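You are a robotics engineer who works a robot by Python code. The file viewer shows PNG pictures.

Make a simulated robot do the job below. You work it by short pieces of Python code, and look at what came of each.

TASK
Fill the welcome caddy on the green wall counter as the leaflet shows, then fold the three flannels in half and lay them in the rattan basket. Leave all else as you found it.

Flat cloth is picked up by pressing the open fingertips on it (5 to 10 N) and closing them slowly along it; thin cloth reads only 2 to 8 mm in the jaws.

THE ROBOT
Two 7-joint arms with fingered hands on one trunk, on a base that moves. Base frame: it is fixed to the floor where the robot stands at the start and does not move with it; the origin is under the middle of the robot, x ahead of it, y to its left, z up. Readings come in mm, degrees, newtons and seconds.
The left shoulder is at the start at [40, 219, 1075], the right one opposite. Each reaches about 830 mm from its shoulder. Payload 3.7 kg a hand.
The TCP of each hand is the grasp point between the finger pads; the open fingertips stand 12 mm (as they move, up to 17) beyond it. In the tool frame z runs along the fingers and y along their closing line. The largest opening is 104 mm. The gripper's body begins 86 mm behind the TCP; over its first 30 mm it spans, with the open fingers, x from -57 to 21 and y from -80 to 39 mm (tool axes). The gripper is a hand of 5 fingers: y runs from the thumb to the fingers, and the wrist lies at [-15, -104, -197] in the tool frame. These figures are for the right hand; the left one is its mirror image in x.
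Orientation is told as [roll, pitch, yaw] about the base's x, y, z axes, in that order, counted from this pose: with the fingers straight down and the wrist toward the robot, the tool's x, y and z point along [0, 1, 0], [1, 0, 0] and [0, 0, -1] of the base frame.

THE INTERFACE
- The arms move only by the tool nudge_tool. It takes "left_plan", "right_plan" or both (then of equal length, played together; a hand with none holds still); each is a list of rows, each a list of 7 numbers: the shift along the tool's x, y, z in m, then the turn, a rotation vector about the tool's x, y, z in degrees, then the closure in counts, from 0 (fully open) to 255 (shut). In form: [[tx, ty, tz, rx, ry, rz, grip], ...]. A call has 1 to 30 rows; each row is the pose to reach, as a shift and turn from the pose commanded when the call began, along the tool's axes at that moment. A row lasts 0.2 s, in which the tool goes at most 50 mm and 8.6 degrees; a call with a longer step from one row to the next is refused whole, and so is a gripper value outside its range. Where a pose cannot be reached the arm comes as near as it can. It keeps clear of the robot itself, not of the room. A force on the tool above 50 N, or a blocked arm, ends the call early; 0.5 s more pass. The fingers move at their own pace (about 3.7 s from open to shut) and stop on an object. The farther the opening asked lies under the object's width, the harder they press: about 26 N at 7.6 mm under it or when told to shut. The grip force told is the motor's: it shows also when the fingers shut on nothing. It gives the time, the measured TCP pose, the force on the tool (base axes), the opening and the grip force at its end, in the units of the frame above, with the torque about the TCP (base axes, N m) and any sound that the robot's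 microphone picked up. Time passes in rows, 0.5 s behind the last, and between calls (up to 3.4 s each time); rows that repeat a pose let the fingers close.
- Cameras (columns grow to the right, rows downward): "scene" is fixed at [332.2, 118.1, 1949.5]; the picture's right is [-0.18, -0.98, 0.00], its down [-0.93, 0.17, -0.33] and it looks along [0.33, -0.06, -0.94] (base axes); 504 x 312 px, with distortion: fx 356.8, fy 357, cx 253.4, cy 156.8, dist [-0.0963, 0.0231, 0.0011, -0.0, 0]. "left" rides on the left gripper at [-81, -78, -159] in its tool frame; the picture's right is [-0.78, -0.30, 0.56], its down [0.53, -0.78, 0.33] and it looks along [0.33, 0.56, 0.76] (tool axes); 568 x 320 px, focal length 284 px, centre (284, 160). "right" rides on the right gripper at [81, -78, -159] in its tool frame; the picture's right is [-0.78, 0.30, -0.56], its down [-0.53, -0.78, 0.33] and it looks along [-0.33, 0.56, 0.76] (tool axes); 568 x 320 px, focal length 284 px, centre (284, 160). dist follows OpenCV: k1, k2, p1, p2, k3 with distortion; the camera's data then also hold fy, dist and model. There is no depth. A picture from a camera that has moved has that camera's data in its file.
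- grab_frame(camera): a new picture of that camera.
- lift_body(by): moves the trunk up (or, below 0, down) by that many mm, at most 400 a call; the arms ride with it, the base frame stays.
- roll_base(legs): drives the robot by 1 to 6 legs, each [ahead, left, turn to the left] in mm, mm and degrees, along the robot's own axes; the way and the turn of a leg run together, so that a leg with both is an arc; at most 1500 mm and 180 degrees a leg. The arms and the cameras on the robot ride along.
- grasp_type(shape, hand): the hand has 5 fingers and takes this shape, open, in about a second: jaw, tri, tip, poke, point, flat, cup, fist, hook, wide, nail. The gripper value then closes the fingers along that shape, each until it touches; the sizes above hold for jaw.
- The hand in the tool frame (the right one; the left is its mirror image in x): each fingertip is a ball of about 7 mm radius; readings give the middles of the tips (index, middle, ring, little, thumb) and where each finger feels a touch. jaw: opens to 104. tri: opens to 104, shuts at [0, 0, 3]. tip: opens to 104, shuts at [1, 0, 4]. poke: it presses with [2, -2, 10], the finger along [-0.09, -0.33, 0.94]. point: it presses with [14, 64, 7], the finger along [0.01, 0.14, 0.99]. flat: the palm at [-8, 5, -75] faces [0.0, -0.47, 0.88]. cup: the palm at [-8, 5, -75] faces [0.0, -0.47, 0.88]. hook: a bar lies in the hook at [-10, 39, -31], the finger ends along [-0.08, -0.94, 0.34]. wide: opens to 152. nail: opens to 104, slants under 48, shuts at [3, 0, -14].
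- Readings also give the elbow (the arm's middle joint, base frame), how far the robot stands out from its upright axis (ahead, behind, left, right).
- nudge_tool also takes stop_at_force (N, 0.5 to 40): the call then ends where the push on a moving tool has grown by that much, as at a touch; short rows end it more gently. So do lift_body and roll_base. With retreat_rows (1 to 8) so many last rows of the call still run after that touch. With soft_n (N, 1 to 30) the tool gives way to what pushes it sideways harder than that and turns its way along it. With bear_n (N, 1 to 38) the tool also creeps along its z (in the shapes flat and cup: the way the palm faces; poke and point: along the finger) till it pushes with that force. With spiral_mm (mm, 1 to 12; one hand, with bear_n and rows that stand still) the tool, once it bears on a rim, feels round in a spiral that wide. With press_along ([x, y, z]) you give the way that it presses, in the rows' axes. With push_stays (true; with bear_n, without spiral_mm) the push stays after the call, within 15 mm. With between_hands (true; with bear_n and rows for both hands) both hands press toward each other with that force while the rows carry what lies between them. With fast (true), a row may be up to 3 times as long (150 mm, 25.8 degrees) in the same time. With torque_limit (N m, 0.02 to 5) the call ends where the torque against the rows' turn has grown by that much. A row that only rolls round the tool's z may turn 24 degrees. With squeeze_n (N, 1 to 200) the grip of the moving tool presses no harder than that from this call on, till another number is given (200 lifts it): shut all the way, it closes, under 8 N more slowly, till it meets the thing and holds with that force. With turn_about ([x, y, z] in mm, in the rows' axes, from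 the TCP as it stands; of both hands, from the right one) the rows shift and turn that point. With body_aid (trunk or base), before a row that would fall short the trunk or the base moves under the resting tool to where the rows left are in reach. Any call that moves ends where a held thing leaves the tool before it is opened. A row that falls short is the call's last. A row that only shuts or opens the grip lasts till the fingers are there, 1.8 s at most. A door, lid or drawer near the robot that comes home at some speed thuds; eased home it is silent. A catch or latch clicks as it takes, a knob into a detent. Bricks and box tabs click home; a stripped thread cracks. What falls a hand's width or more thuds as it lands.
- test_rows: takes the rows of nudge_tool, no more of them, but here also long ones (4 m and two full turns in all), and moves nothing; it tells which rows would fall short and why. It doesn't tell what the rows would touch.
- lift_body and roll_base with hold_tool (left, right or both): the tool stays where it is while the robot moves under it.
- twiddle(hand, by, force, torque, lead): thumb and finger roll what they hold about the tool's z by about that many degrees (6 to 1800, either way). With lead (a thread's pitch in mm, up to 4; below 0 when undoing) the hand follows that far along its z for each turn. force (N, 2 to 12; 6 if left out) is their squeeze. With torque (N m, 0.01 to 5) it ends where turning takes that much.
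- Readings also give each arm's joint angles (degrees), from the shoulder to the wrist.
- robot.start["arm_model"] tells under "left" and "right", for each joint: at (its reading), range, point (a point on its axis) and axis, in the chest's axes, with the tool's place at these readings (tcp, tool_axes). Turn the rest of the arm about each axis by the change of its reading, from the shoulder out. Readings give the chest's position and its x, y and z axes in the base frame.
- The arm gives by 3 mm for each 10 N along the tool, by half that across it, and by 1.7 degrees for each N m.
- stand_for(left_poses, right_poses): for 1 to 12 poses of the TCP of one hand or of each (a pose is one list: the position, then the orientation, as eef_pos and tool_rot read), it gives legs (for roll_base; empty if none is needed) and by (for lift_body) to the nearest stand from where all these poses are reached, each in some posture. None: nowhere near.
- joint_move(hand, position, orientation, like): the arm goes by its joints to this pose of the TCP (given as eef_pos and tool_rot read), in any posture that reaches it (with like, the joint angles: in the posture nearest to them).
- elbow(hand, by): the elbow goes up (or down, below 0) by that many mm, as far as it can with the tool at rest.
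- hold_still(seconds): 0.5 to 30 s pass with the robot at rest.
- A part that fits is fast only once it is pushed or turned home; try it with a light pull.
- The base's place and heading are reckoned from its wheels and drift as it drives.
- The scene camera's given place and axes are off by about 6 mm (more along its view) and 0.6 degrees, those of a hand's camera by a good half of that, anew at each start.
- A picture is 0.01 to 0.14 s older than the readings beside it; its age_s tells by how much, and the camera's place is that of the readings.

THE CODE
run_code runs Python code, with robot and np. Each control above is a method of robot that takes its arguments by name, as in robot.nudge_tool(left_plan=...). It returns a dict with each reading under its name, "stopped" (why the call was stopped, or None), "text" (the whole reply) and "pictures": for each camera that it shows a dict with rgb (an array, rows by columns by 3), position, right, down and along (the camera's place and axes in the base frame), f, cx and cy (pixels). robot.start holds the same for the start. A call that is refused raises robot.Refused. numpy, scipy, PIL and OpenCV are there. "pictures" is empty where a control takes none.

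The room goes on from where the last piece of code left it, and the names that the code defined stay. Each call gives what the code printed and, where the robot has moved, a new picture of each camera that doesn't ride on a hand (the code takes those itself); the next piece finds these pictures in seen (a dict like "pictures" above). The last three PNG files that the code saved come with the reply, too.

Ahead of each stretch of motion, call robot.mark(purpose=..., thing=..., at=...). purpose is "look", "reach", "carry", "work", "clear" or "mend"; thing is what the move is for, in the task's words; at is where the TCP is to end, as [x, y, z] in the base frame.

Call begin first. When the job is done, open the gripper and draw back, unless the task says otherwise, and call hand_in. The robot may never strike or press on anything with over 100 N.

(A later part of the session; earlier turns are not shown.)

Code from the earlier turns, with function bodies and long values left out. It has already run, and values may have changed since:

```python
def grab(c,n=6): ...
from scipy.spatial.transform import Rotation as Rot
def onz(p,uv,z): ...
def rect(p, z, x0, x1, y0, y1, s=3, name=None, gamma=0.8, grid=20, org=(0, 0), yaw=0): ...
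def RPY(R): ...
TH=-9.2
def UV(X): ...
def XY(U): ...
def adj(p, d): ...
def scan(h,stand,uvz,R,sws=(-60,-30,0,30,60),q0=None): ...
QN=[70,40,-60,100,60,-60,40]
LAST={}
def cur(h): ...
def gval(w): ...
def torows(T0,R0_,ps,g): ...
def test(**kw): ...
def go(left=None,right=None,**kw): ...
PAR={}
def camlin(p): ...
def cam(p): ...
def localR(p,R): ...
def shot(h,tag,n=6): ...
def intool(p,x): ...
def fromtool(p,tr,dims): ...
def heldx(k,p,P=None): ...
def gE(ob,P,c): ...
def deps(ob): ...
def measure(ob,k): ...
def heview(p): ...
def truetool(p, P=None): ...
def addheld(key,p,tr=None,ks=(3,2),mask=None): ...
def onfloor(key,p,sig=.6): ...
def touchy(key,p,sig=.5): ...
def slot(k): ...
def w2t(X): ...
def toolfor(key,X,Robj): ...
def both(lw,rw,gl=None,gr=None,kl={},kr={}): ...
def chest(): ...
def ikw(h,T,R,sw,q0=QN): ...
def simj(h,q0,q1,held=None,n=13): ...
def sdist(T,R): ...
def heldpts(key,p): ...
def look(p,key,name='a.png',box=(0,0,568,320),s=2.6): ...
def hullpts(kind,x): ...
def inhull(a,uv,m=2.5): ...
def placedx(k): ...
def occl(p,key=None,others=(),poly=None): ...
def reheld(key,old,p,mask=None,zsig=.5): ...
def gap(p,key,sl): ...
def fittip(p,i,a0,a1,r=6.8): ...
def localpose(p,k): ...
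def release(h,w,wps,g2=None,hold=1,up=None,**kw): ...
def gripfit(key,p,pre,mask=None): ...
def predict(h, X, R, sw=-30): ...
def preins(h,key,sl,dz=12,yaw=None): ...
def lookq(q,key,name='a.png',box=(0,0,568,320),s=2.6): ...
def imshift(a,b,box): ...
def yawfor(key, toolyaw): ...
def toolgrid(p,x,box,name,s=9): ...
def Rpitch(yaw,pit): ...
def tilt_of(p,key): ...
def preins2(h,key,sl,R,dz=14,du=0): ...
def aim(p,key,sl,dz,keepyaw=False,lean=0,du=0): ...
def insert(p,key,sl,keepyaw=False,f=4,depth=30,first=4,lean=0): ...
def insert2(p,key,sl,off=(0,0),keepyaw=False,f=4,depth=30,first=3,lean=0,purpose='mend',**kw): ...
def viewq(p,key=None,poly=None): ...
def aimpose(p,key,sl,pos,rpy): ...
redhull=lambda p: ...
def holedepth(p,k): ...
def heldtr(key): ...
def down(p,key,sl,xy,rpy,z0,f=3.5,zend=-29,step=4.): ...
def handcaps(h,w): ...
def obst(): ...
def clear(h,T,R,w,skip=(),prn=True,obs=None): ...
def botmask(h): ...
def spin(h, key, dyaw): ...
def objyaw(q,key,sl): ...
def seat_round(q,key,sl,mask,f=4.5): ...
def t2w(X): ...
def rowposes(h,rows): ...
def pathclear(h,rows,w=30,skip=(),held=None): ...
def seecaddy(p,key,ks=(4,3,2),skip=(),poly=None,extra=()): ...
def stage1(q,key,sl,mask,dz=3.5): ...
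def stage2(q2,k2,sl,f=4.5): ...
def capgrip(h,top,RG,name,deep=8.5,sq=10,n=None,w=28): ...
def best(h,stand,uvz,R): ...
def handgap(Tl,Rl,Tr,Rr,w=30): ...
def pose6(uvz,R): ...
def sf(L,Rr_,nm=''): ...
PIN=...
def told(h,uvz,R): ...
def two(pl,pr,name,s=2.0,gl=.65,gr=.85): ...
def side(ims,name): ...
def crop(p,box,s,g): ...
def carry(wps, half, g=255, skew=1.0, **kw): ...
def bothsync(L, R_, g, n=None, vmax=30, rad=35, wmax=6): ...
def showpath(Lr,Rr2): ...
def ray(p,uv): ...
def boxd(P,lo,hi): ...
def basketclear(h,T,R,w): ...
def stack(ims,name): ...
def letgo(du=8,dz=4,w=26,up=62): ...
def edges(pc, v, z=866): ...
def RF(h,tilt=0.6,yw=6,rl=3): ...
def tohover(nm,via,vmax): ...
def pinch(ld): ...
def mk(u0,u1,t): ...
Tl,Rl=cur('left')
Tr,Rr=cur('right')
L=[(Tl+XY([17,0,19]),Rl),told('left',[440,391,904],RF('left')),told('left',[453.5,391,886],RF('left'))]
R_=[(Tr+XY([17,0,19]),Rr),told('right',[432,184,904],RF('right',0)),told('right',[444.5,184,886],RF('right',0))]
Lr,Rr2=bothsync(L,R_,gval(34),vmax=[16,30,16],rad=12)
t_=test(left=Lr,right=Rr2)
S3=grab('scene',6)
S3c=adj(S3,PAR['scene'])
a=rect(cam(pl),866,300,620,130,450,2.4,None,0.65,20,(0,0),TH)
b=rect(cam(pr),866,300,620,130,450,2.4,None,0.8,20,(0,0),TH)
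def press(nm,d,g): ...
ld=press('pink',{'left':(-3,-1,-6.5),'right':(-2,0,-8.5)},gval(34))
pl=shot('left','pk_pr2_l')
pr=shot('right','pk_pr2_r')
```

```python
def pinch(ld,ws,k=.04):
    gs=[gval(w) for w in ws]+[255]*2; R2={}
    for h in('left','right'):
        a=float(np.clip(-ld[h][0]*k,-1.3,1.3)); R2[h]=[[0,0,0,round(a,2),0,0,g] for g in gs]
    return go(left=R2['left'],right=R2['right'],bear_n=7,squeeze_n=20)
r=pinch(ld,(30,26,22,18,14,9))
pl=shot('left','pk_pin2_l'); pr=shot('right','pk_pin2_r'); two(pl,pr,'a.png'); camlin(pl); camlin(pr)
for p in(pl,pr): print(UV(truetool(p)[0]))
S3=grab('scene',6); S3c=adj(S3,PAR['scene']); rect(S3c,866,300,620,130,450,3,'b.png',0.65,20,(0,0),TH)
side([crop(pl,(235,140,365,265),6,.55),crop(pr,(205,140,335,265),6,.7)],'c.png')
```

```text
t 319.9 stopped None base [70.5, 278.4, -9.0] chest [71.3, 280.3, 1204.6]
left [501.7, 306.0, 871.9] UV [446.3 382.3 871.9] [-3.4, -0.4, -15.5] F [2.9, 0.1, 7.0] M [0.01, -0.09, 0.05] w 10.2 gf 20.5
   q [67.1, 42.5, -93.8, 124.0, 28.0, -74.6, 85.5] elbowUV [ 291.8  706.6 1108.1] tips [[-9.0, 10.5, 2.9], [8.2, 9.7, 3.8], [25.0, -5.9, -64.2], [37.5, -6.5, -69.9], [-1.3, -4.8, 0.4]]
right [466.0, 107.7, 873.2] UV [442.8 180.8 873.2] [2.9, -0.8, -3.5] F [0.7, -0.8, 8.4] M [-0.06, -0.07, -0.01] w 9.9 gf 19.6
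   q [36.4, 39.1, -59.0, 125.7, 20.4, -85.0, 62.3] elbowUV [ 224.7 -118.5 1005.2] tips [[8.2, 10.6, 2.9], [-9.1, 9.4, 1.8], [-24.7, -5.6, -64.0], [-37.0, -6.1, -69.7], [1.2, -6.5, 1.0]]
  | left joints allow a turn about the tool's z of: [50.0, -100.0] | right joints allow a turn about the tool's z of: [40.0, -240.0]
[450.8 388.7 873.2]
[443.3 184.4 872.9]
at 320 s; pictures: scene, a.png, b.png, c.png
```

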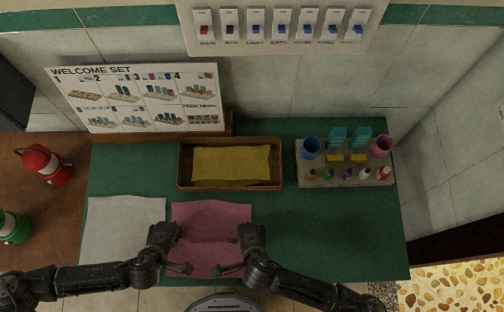

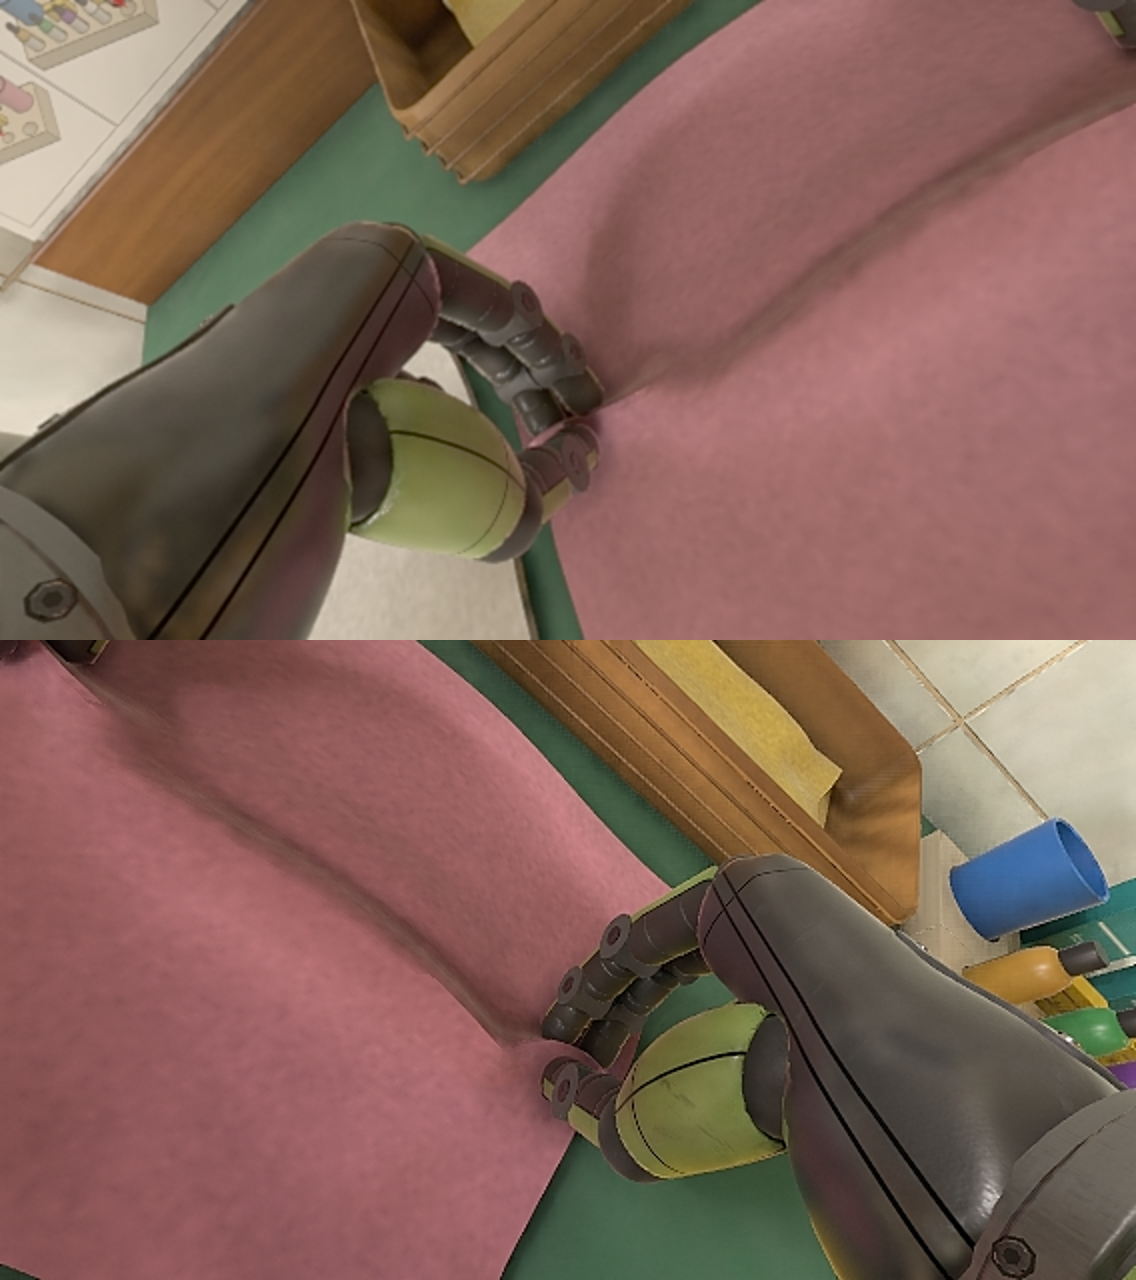

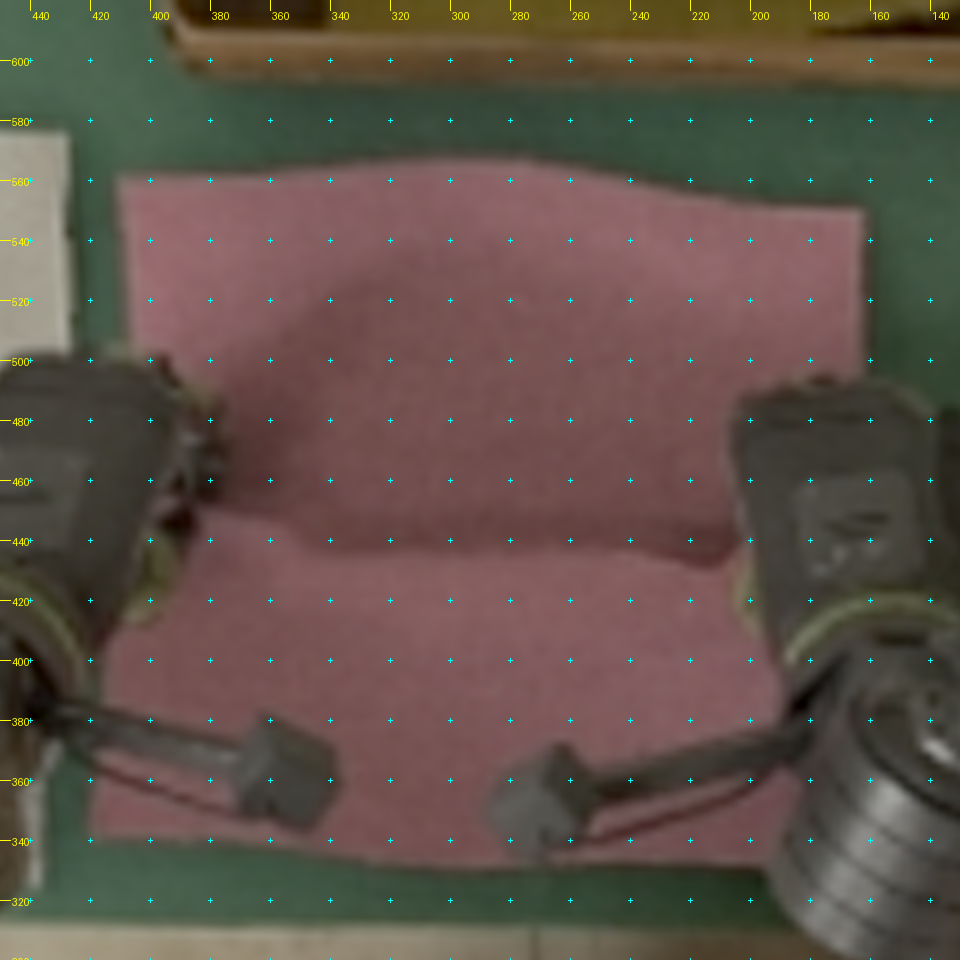

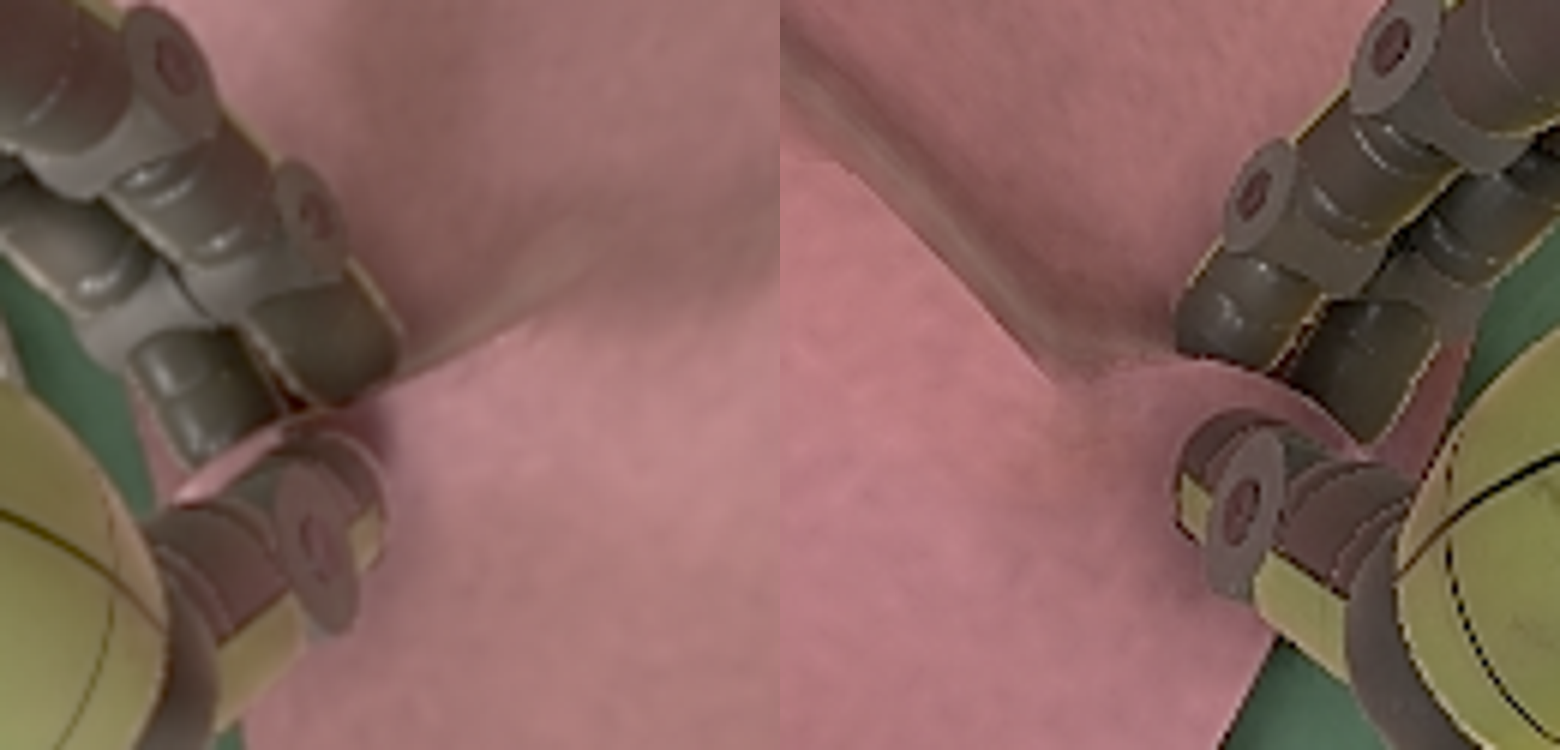

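```python
Tl,Rl=cur('left'); Tr,Rr=cur('right')
L,R_=carry([(475,268,994,2),(540,226,998,5),(600,223,996,9),(652,223,975,16),(692,223,938,22),(716,223,903,24)],102.6)
L=[(Tl+[0,0,100],Rl)]+L; R_=[(Tr+[0,0,100],Rr)]+R_
Lr,Rr2=bothsync(L,R_,255,vmax=[19,24,26,24,20,17,13],rad=22); print(len(Lr)); showpath(Lr,Rr2); t_=test(left=Lr,right=Rr2)
for h,rw in(('left',Lr),('right',Rr2)): print([min(basketclear(h,t2w(T),R,7).items(),key=lambda a:a[1]) for T,R in rowposes(h,rw)[-4:]])
for w in(7,22): print(w,basketclear('left',XY([717,325.6,903]),RF('left',24),w),basketclear('right',XY([715,120.4,903]),RF('right',24),w))
```

```text
24
[445.0, 282.0, 880.0] 201.5 16 | [445.0, 282.0, 894.0] 201.5 16 | [445.0, 282.0, 913.0] 201.5 16 | [445.0, 282.0, 931.0] 201.5 16 | [445.0, 282.0, 950.0] 201.5 16 | [446.0, 280.0, 967.0] 201.5 16 | [456.0, 274.0, 982.0] 201.9 17 | [473.0, 263.0, 991.0] 202.4 17 | [493.0, 250.0, 995.0] 202.5 17 | [514.0, 236.0, 996.0] 202.5 17 | [536.0, 224.0, 997.0] 202.5 17 | [559.0, 220.0, 997.0] 202.4 17 | [582.0, 218.0, 996.0] 202.3 17 | [603.0, 217.0, 993.0] 202.3 17 | [622.0, 217.0, 986.0] 202.2 17 | [639.0, 217.0, 978.0] 202.2 17 | [655.0, 217.0, 969.0] 202.1 17 | [667.0, 217.0, 958.0] 202.1 17 | [679.0, 217.0, 947.0] 202.0 17 | [690.0, 217.0, 936.0] 202.0 17 | [698.0, 217.0, 925.0] 202.0 16 | [705.0, 217.0, 914.0] 201.9 16 | [710.0, 217.0, 906.0] 201.9 16 | [713.0, 217.0, 902.0] 201.9 16 | 
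every row is in reach
left fingertips at the last pose, as now bent (base frame): [[761.0, 188.0, 897.0], [764.0, 205.0, 896.0], [729.0, 233.0, 952.0], [731.0, 245.0, 957.0], [747.0, 200.0, 893.0]]
right fingertips at the last pose, as now bent (base frame): [[734.0, 7.0, 900.0], [732.0, -10.0, 900.0], [689.0, -24.0, 954.0], [686.0, -36.0, 959.0], [717.0, 1.0, 895.0]]
[('stand', 29.3), ('stand', 18.4), ('stand', 10.0), ('stand', 5.9)]
[('far', 30.6), ('far', 20.3), ('far', 12.4), ('far', 8.4)]
7 {'far': 8.1, 'near': 49.8, 'left': 21.7, 'right': 191.0, 'stand': 4.8, 'leaflet': 12.6} {'far': 9.8, 'near': 48.5, 'left': 193.0, 'right': 20.3, 'stand': 84.3, 'leaflet': 951.0}
22 {'far': 2.9, 'near': 49.8, 'left': 21.7, 'right': 191.0, 'stand': 1.9, 'leaflet': 9.8} {'far': 4.7, 'near': 48.5, 'left': 193.0, 'right': 20.3, 'stand': 82.8, 'leaflet': 951.0}
at 320 s; pictures: scene
```

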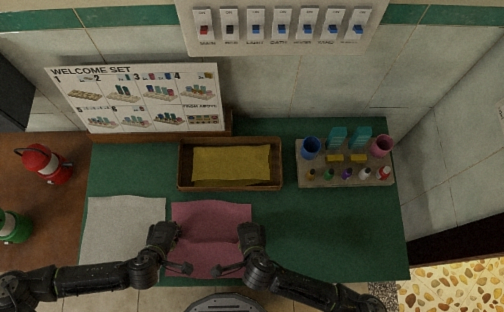

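```python
robot.mark(purpose='carry',thing='fold the pink flannel in half and lay it in the rattan basket',at=L[-1][0].tolist())
r=go(left=Lr,right=Rr2)
pl=shot('left','pk_in_l'); pr=shot('right','pk_in_r'); two(pl,pr,'a.png'); camlin(pl); camlin(pr)
for p in(pl,pr): print(UV(truetool(p)[0]))
S3=grab('scene',6); S3c=adj(S3,PAR['scene']); rect(S3c,882,570,780,50,400,4,'b.png',0.6,20,(0,0),TH)
```

```text
t 325.2 stopped None base [70.4, 278.4, -9.0] chest [73.5, 279.2, 1204.4]
left [752.0, 200.3, 896.0] UV [710.3 318.  896. ] [-0.6, -23.4, -16.0] F [-0.7, -0.7, 0.3] M [0.09, 0.0, 0.15] w 4.5 gf 20.2
   q [70.3, 16.7, -89.7, 69.9, 13.6, -47.6, 78.6] elbowUV [ 355.8  579.4 1100.9] tips [[-8.7, 10.4, 3.9], [7.3, 9.0, 4.1], [25.0, -5.1, -65.5], [37.5, -6.5, -69.9], [-2.0, -5.5, 0.9]]
right [721.8, -0.7, 897.8] UV [712.6 114.7 897.8] [0.3, -23.9, -2.7] F [-1.7, 1.4, 1.3] M [-0.14, -0.07, -0.13] w 6.1 gf 20.1
   q [47.7, 28.4, -49.6, 77.4, 15.6, -43.1, 41.1] elbowUV [ 283.6  -68.5 1022.1] tips [[7.2, 9.4, 4.1], [-10.1, 8.0, 2.7], [-25.9, -5.5, -64.7], [-37.4, -5.1, -70.0], [2.1, -6.5, 0.7]]
  | left joints allow a turn about the tool's z of: [40.0, -80.0] | right joints allow a turn about the tool's z of: [110.0, -30.0]
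[714.9 326.2 898.1]
[713.7 119.4 897.7]
at 325 s; pictures: scene, a.png, b.png
```

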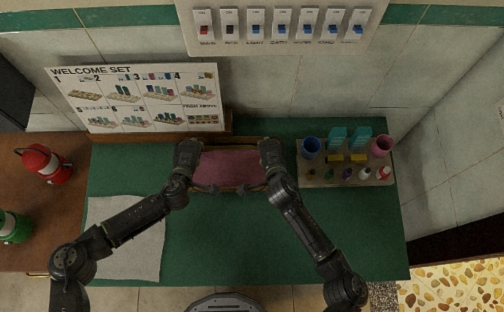

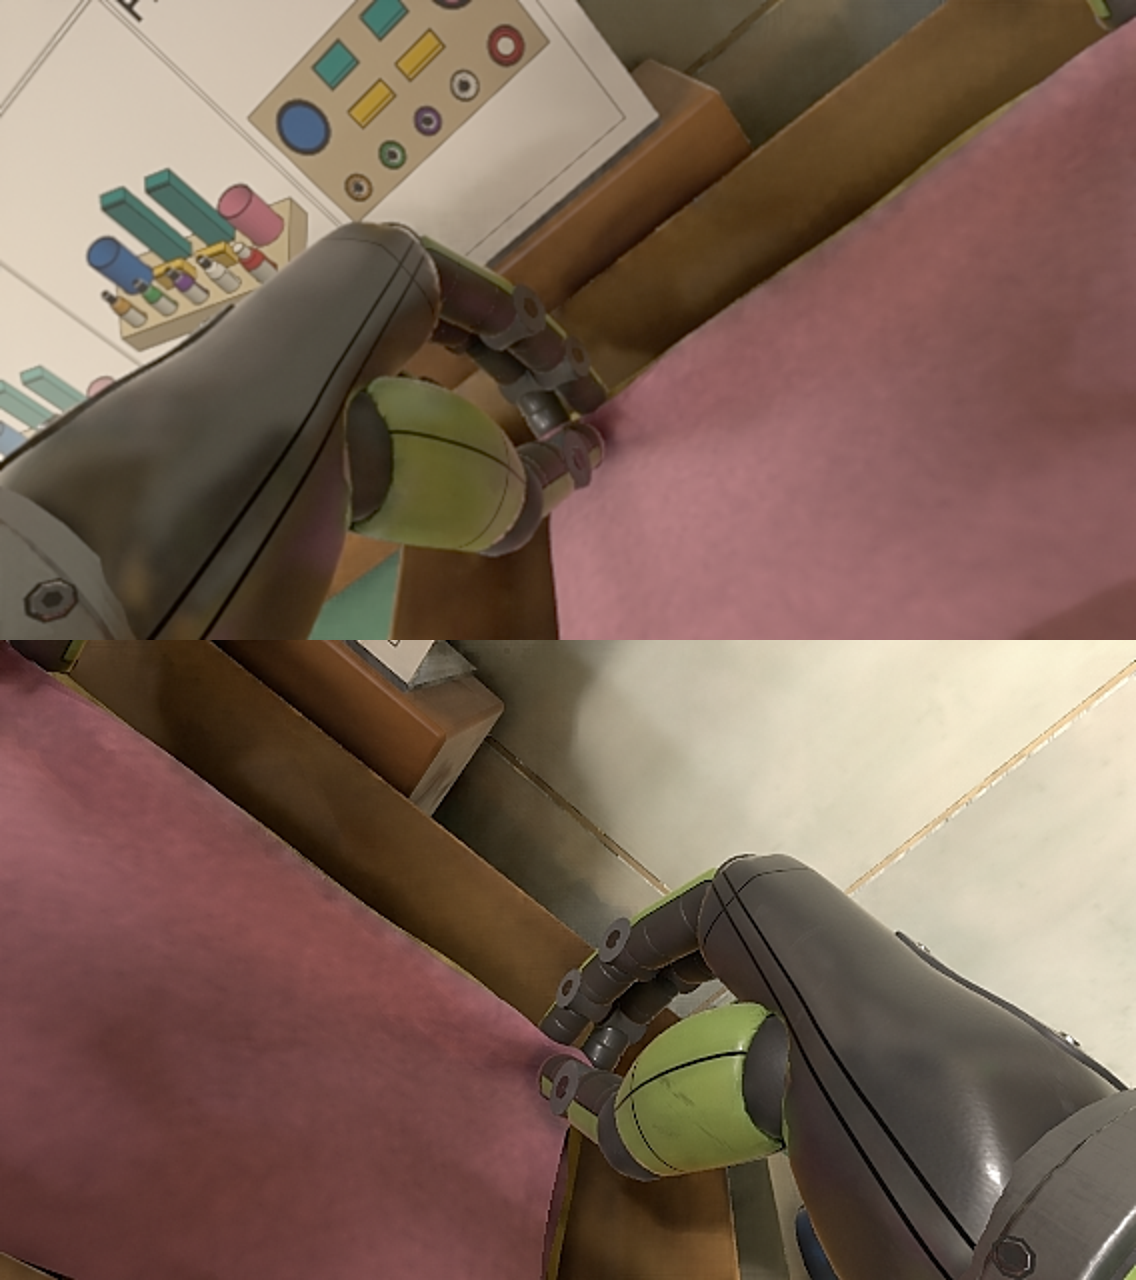

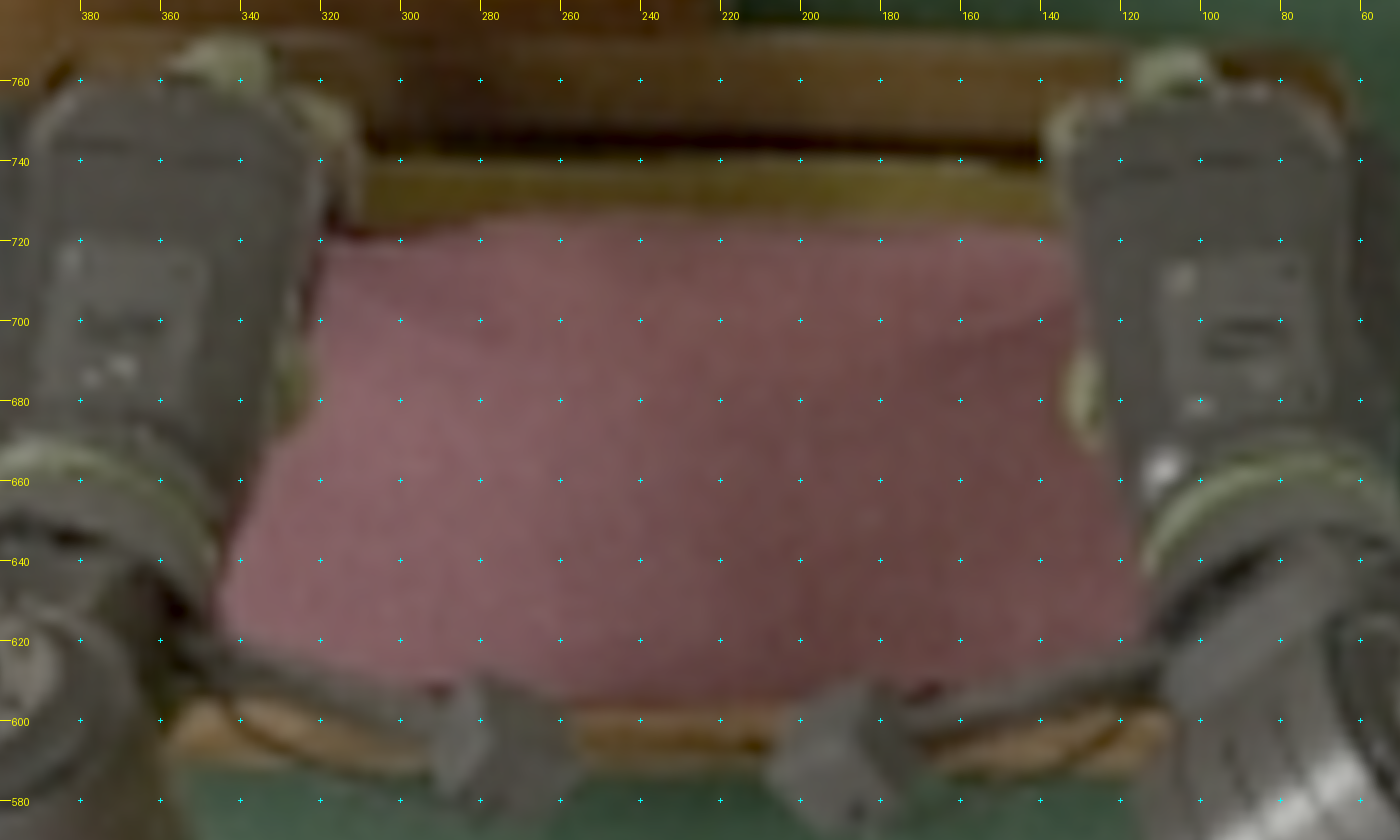

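```python
def basketclear(h,T,R,w):
    S_=handcaps(h,w); P=UV(S_[:,:3]@R.T+T); r=S_[:,3]
    res={'far':boxd(P,[750,66,860],[756,382,917]),'near':boxd(P,[590,66,860],[597,382,917]),'left':boxd(P,[590,375,860],[756,382,917]),'right':boxd(P,[590,66,860],[756,73,917]),'stand':boxd(P,[761,220,860],[846,720,941])}
    lf=np.where(P[:,1]>205,(767+(P[:,2]-940)*20/140-P[:,0])*.99,999); res['leaflet']=np.where(P[:,2]>930,lf,999)
    return {k:round(float((v-r).min()),1) for k,v in res.items()}
def rel_rows(steps,ps):
    out=[]
    for h,p in zip(('left','right'),ps):
        T0,R0_=cur(h); Tt,Rt=truetool(p); poses=[]; cl=[]
        for du,dz,dt,w in steps:
            dR=Rot.from_rotvec(XY([0,-1,0])*np.radians(dt)).as_matrix(); poses.append((T0+XY([du,0,dz]),dR@R0_))
            cl.append(min(basketclear(h,Tt+XY([du,0,dz]),dR@Rt,max(w,5)).items(),key=lambda a:a[1]))
        print(h,cl); out.append(torows(T0,R0_,poses,[gval(s[3]) for s in steps]))
    return out
steps=[(4,4,2,0),(10,9,5,0),(14,13,7,0),(11,14,7,18),(10,22,7,18),(6,38,6,24),(-2,54,4,30),(-10,62,2,34)]
Lr,Rr2=rel_rows(steps,(pl,pr)); t_=test(left=Lr,right=Rr2)
print([round(handgap(*a,*b,10)) for a,b in zip(rowposes('left',Lr),rowposes('right',Rr2))])
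for h,rw in(('left',Lr),('right',Rr2)):
    T,R=rowposes(h,rw)[2]; S_=handcaps(h,5); P=UV(S_[:,:3]@R.T+T); print(h,'lowest behind',(P[:,2]-S_[:,3])[P[:,0]<620].min())
```

```text
left [('stand', 6.3), ('far', 4.2), ('far', 2.0), ('far', 0.7), ('far', 5.0), ('stand', 13.6), ('leaflet', 22.3), ('leaflet', 28.9)]
right [('far', 8.2), ('far', 5.3), ('far', 3.0), ('far', 1.7), ('far', 5.7), ('far', 20.5), ('far', 38.0), ('right', 46.0)]
every row is in reach
left fingertips at the last pose, as now bent (base frame): [[751.0, 190.0, 958.0], [755.0, 205.0, 958.0], [718.0, 235.0, 1014.0], [719.0, 248.0, 1018.0], [738.0, 201.0, 954.0]]
right fingertips at the last pose, as now bent (base frame): [[723.0, 9.0, 961.0], [720.0, -9.0, 961.0], [678.0, -22.0, 1016.0], [675.0, -34.0, 1021.0], [707.0, 4.0, 956.0]]
[18, 18, 18, 18, 18, 18, 18, 18]
left lowest behind 961.7940302118442
right lowest behind 962.6243975709447
at 325 s; pictures: scene
```

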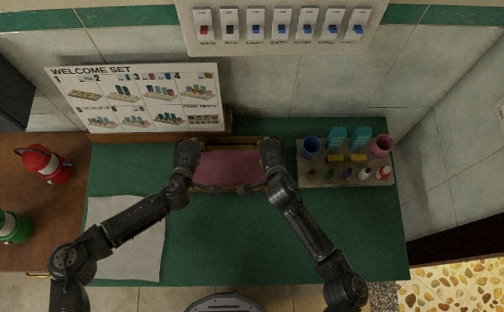

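```python
steps=[(4,5,2,0),(10,11,5,0),(14,15,7,0)]
Lr,Rr2=rel_rows(steps,(pl,pr))
robot.mark(purpose='carry',thing='lay the folded pink flannel in the rattan basket',at=rowposes('left',Lr)[-1][0].tolist())
r=go(left=Lr,right=Rr2)
pl=shot('left','pk_in2_l'); pr=shot('right','pk_in2_r'); two(pl,pr,'a.png'); camlin(pl); camlin(pr)
for p in(pl,pr): print(UV(truetool(p)[0]))
S3=grab('scene',6); S3c=adj(S3,PAR['scene']); rect(S3c,882,570,780,50,400,4,'b.png',0.6,20,(0,0),TH)
```

```text
left [('stand', 6.6), ('far', 4.9), ('far', 2.4)]
right [('far', 8.7), ('far', 5.9), ('far', 3.5)]
t 326.2 stopped None base [70.4, 278.4, -9.0] chest [73.7, 279.1, 1204.4]
left [766.0, 198.0, 910.1] UV [724.5 317.9 910.1] [0.3, -30.2, -16.3] F [-1.2, -0.7, 0.0] M [0.06, -0.05, 0.19] w 4.5 gf 20.3
   q [68.7, 16.5, -88.3, 69.6, 2.8, -46.8, 83.8] elbowUV [ 353.   577.9 1093.1] tips [[-9.4, 10.6, 3.8], [7.3, 9.0, 4.1], [25.0, -5.1, -65.5], [37.5, -6.5, -69.9], [-2.0, -5.5, 0.9]]
right [735.6, -2.8, 912.5] UV [726.6 114.8 912.5] [-0.7, -30.7, -2.2] F [-1.8, 1.1, 0.4] M [-0.09, -0.1, -0.1] w 6.1 gf 19.7
   q [45.7, 27.3, -47.1, 77.0, 7.2, -38.0, 44.2] elbowUV [ 280.   -63.9 1013.1] tips [[7.2, 9.4, 4.1], [-10.1, 8.0, 2.7], [-25.9, -5.5, -64.7], [-37.4, -5.1, -70.0], [1.8, -5.0, 1.5]]
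  | left joints allow a turn about the tool's z of: [90.0, -80.0] | right joints allow a turn about the tool's z of: [120.0, -30.0]
[728.7 325.9 912.4]
[727.8 119.5 912.4]
at 326 s; pictures: scene, a.png, b.png
```

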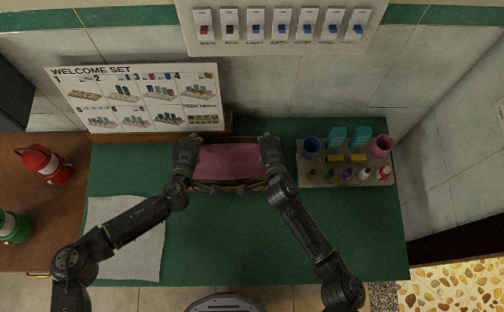

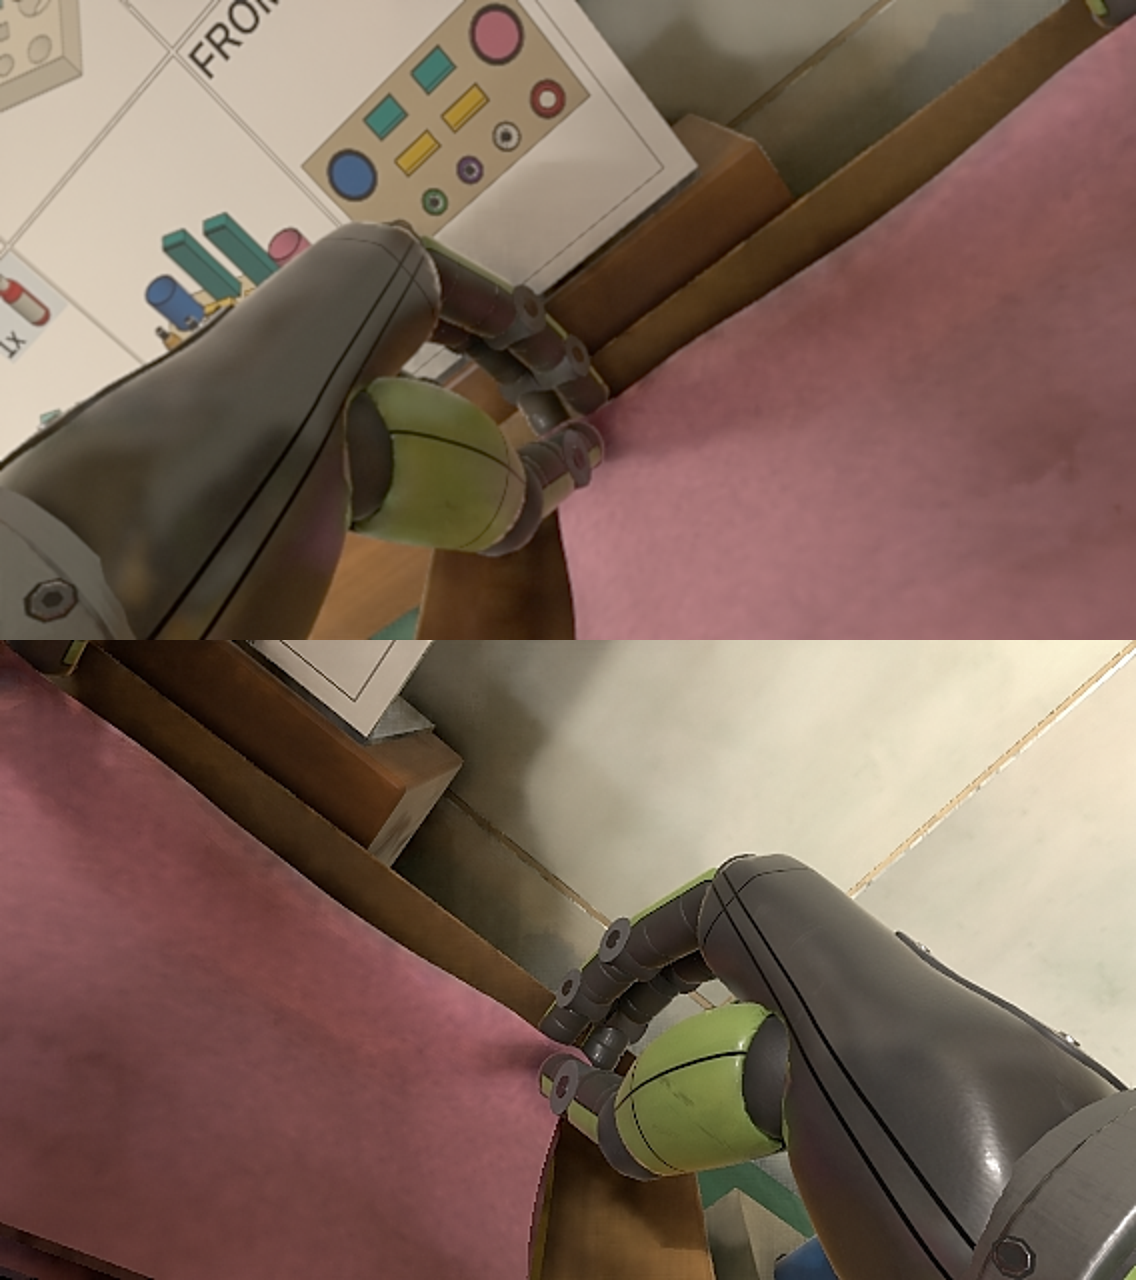

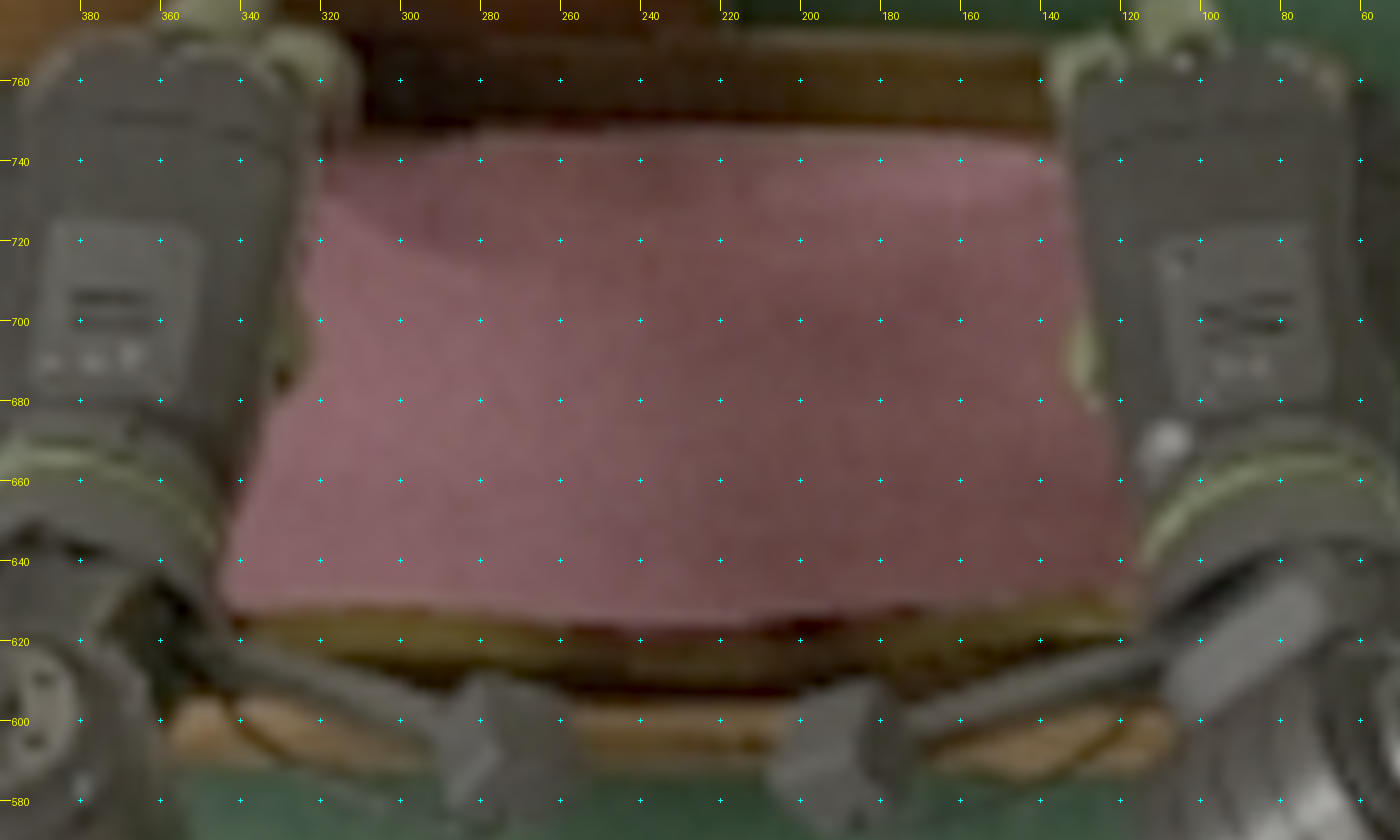

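```python
crop(S3,(0,120,130,300),6,.7).save('a.png')
for nm,px in(('red base',(58,172)),('green base',(18,230))): print(nm,UV(onz(S3c,px,850)))
PIN['white']={'left':(461.7,656),'right':(454,448)}
steps=[(-3,1,0,18),(-4,9,0,18),(-8,24,-1,24)]
La,Ra=rel_rows(steps,(pl,pr))
def joinrows(La,Ra,L,R_,g,**kw):
    # continue from the end of the given rows
    sv=dict(LAST); P0={h:cur(h) for h in('left','right')}; E={'left':rowposes('left',La)[-1],'right':rowposes('right',Ra)[-1]}
    for h in E: LAST[h+'_eef_pos']=E[h][0].tolist(); LAST[h+'_tool_rot']=list(RPY(E[h][1]))
    try:
        Lb,Rb=bothsync(L,R_,g,**kw); pb={'left':rowposes('left',Lb),'right':rowposes('right',Rb)}
    finally: LAST.update(sv)
    return La+torows(*P0['left'],pb['left'],g),Ra+torows(*P0['right'],pb['right'],g)
P=PIN['white']; L,R_=carry([(695,235,964,24),(560,390,965,10)],104)
L+=[told('left',[P['left'][0]+10,P['left'][1]-18,915],RF('left',2)),told('left',[*P['left'],883],RF('left',0.4))]
R_+=[told('right',[P['right'][0]+10,P['right'][1]-18,915],RF('right',2)),told('right',[*P['right'],883],RF('right',0))]
Lr,Rr2=joinrows(La,Ra,L,R_,gval(34),vmax=[30,38,38,18],rad=30); print(len(Lr)); showpath(Lr,Rr2); t_=test(left=Lr,right=Rr2)
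for h,rw in(('left',Lr),('right',Rr2)): print([min(basketclear(h,t2w(T),R,34).items(),key=lambda a:a[1]) for T,R in rowposes(h,rw)[3:14]])
for o in scan('left',(23,289,0,1204),[461,656,880],RF('left'),q0=QN): print(o[0],round(o[1],1),np.round(o[6]))
```

```text
red base [672.4 797.8 850. ]
green base [482.2 901.9 850. ]
left [('far', 1.0), ('far', 6.0), ('stand', 13.9)]
right [('far', 1.9), ('far', 6.7), ('far', 21.1)]
19
[723.0, 216.0, 912.0] 203.1 17 | [722.0, 216.0, 920.0] 203.1 17 | [718.0, 216.0, 935.0] 203.1 17 | [711.0, 220.0, 943.0] 203.6 18 | [696.0, 228.0, 957.0] 204.4 19 | [675.0, 249.0, 964.0] 204.8 19 | [651.0, 277.0, 964.0] 204.8 20 | [627.0, 304.0, 964.0] 204.8 20 | [604.0, 332.0, 964.0] 204.8 20 | [580.0, 359.0, 964.0] 204.8 20 | [558.0, 387.0, 962.0] 204.8 20 | [539.0, 415.0, 954.0] 204.8 20 | [520.0, 445.0, 944.0] 204.9 20 | [502.0, 474.0, 934.0] 204.9 20 | [483.0, 503.0, 924.0] 205.0 20 | [468.0, 527.0, 913.0] 205.1 20 | [461.0, 538.0, 899.0] 205.1 20 | [458.0, 545.0, 888.0] 205.1 20 | [456.0, 548.0, 883.0] 205.1 20 | 
every row is in reach
left fingertips at the last pose, as now bent (base frame): [[565.0, 556.0, 877.0], [568.0, 572.0, 876.0], [559.0, 598.0, 944.0], [561.0, 610.0, 948.0], [552.0, 568.0, 879.0]]
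right fingertips at the last pose, as now bent (base frame): [[532.0, 376.0, 881.0], [528.0, 358.0, 881.0], [513.0, 340.0, 947.0], [513.0, 328.0, 952.0], [516.0, 370.0, 883.0]]
[('stand', 19.8), ('leaflet', 34.5), ('left', 30.6), ('left', 28.0), ('left', 40.4), ('left', 59.3), ('left', 79.6), ('near', 102.6), ('near', 129.0), ('near', 158.5), ('near', 189.0)]
[('far', 30.4), ('far', 47.3), ('near', 58.5), ('near', 44.6), ('near', 32.9), ('near', 32.5), ('near', 42.7), ('near', 40.2), ('near', 38.0), ('near', 43.7), ('near', 51.9)]
-60 0.0 [ 99. 675. 935.]
-30 0.0 [  79.  767. 1019.]
0 0.0 [  98.  817. 1132.]
30 0.0 [ 137.  818. 1222.]
60 0.0 [ 137.  818. 1222.]
at 326 s; pictures: scene, a.png
```

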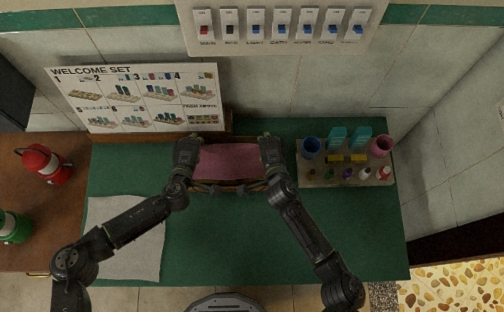

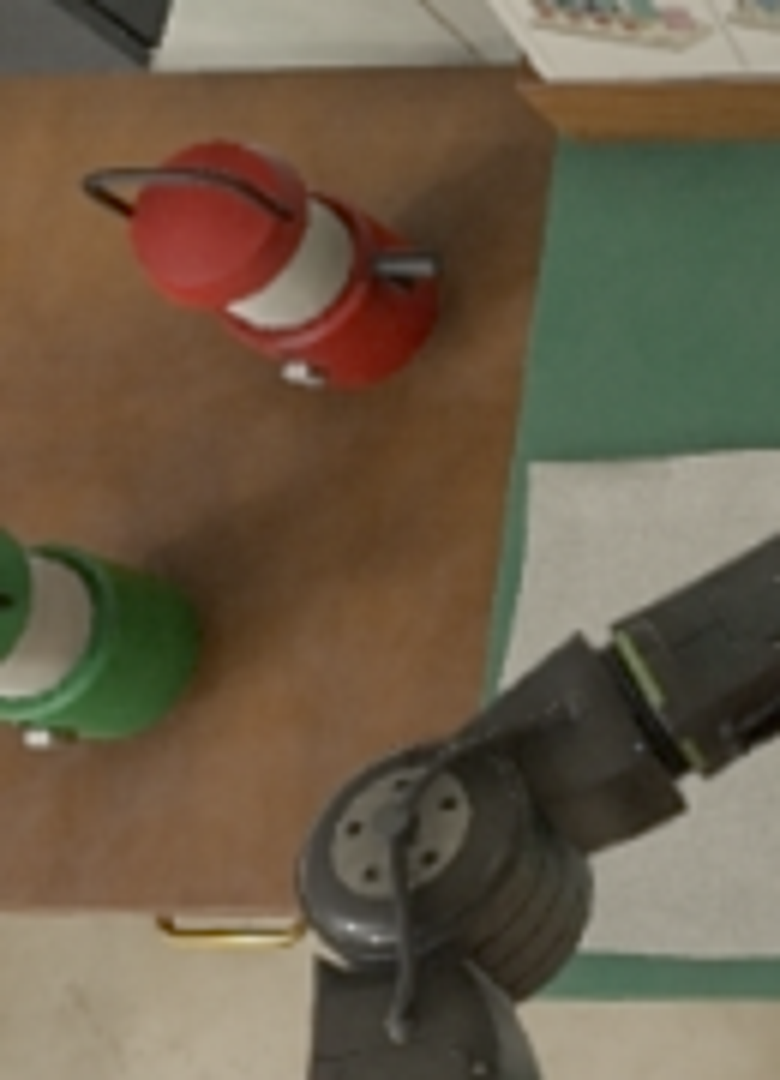

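```python
robot.mark(purpose='clear',thing='pink flannel in the rattan basket',at=rowposes('left',La)[-1][0].tolist())
for i in(0,1): Lr[i][6]=Rr2[i][6]=gval(18)
k=5; EL=rowposes('left',Lr); ER=rowposes('right',Rr2)
r=go(left=Lr[:k],right=Rr2[:k])
pl=shot('left','pk_rel_l'); pr=shot('right','pk_rel_r'); two(pl,pr,'a.png'); camlin(pl); camlin(pr)
S3=grab('scene',6); S3c=adj(S3,PAR['scene']); rect(S3c,882,570,780,50,400,4,'b.png',0.6,20,(0,0),TH)
```

```text
t 327.7 stopped None base [70.4, 278.4, -9.0] chest [73.5, 279.3, 1204.0]
left [738.9, 215.6, 955.2] UV [694.9 331.  955.2] [-0.5, -24.9, -16.0] F [-0.8, -0.4, 0.2] M [0.06, -0.03, 0.12] w 33.9 gf 0.0
   q [74.7, 22.7, -87.9, 82.2, 16.9, -54.5, 76.7] elbowUV [ 353.8  611.3 1126. ] tips [[-9.4, 24.1, 3.9], [8.8, 24.2, 4.3], [24.6, -7.5, -55.3], [37.5, -10.0, -60.8], [-0.5, -25.6, 2.7]]
right [708.2, 13.7, 958.1] UV [696.9 126.8 958.1] [0.3, -25.4, -2.9] F [-1.1, 1.0, 0.9] M [-0.1, -0.04, -0.07] w 34.9 gf 0.2
   q [49.3, 30.2, -47.3, 87.9, 16.4, -52.8, 41.6] elbowUV [ 286.3  -78.1 1031.2] tips [[8.0, 24.0, 4.3], [-9.4, 24.2, 3.9], [-25.6, -6.9, -56.4], [-35.6, -7.3, -61.9], [0.1, -24.9, 2.7]]
  | left joints allow a turn about the tool's z of: [40.0, -100.0] | right joints allow a turn about the tool's z of: [130.0, -110.0]
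at 328 s; pictures: scene, a.png, b.png
```

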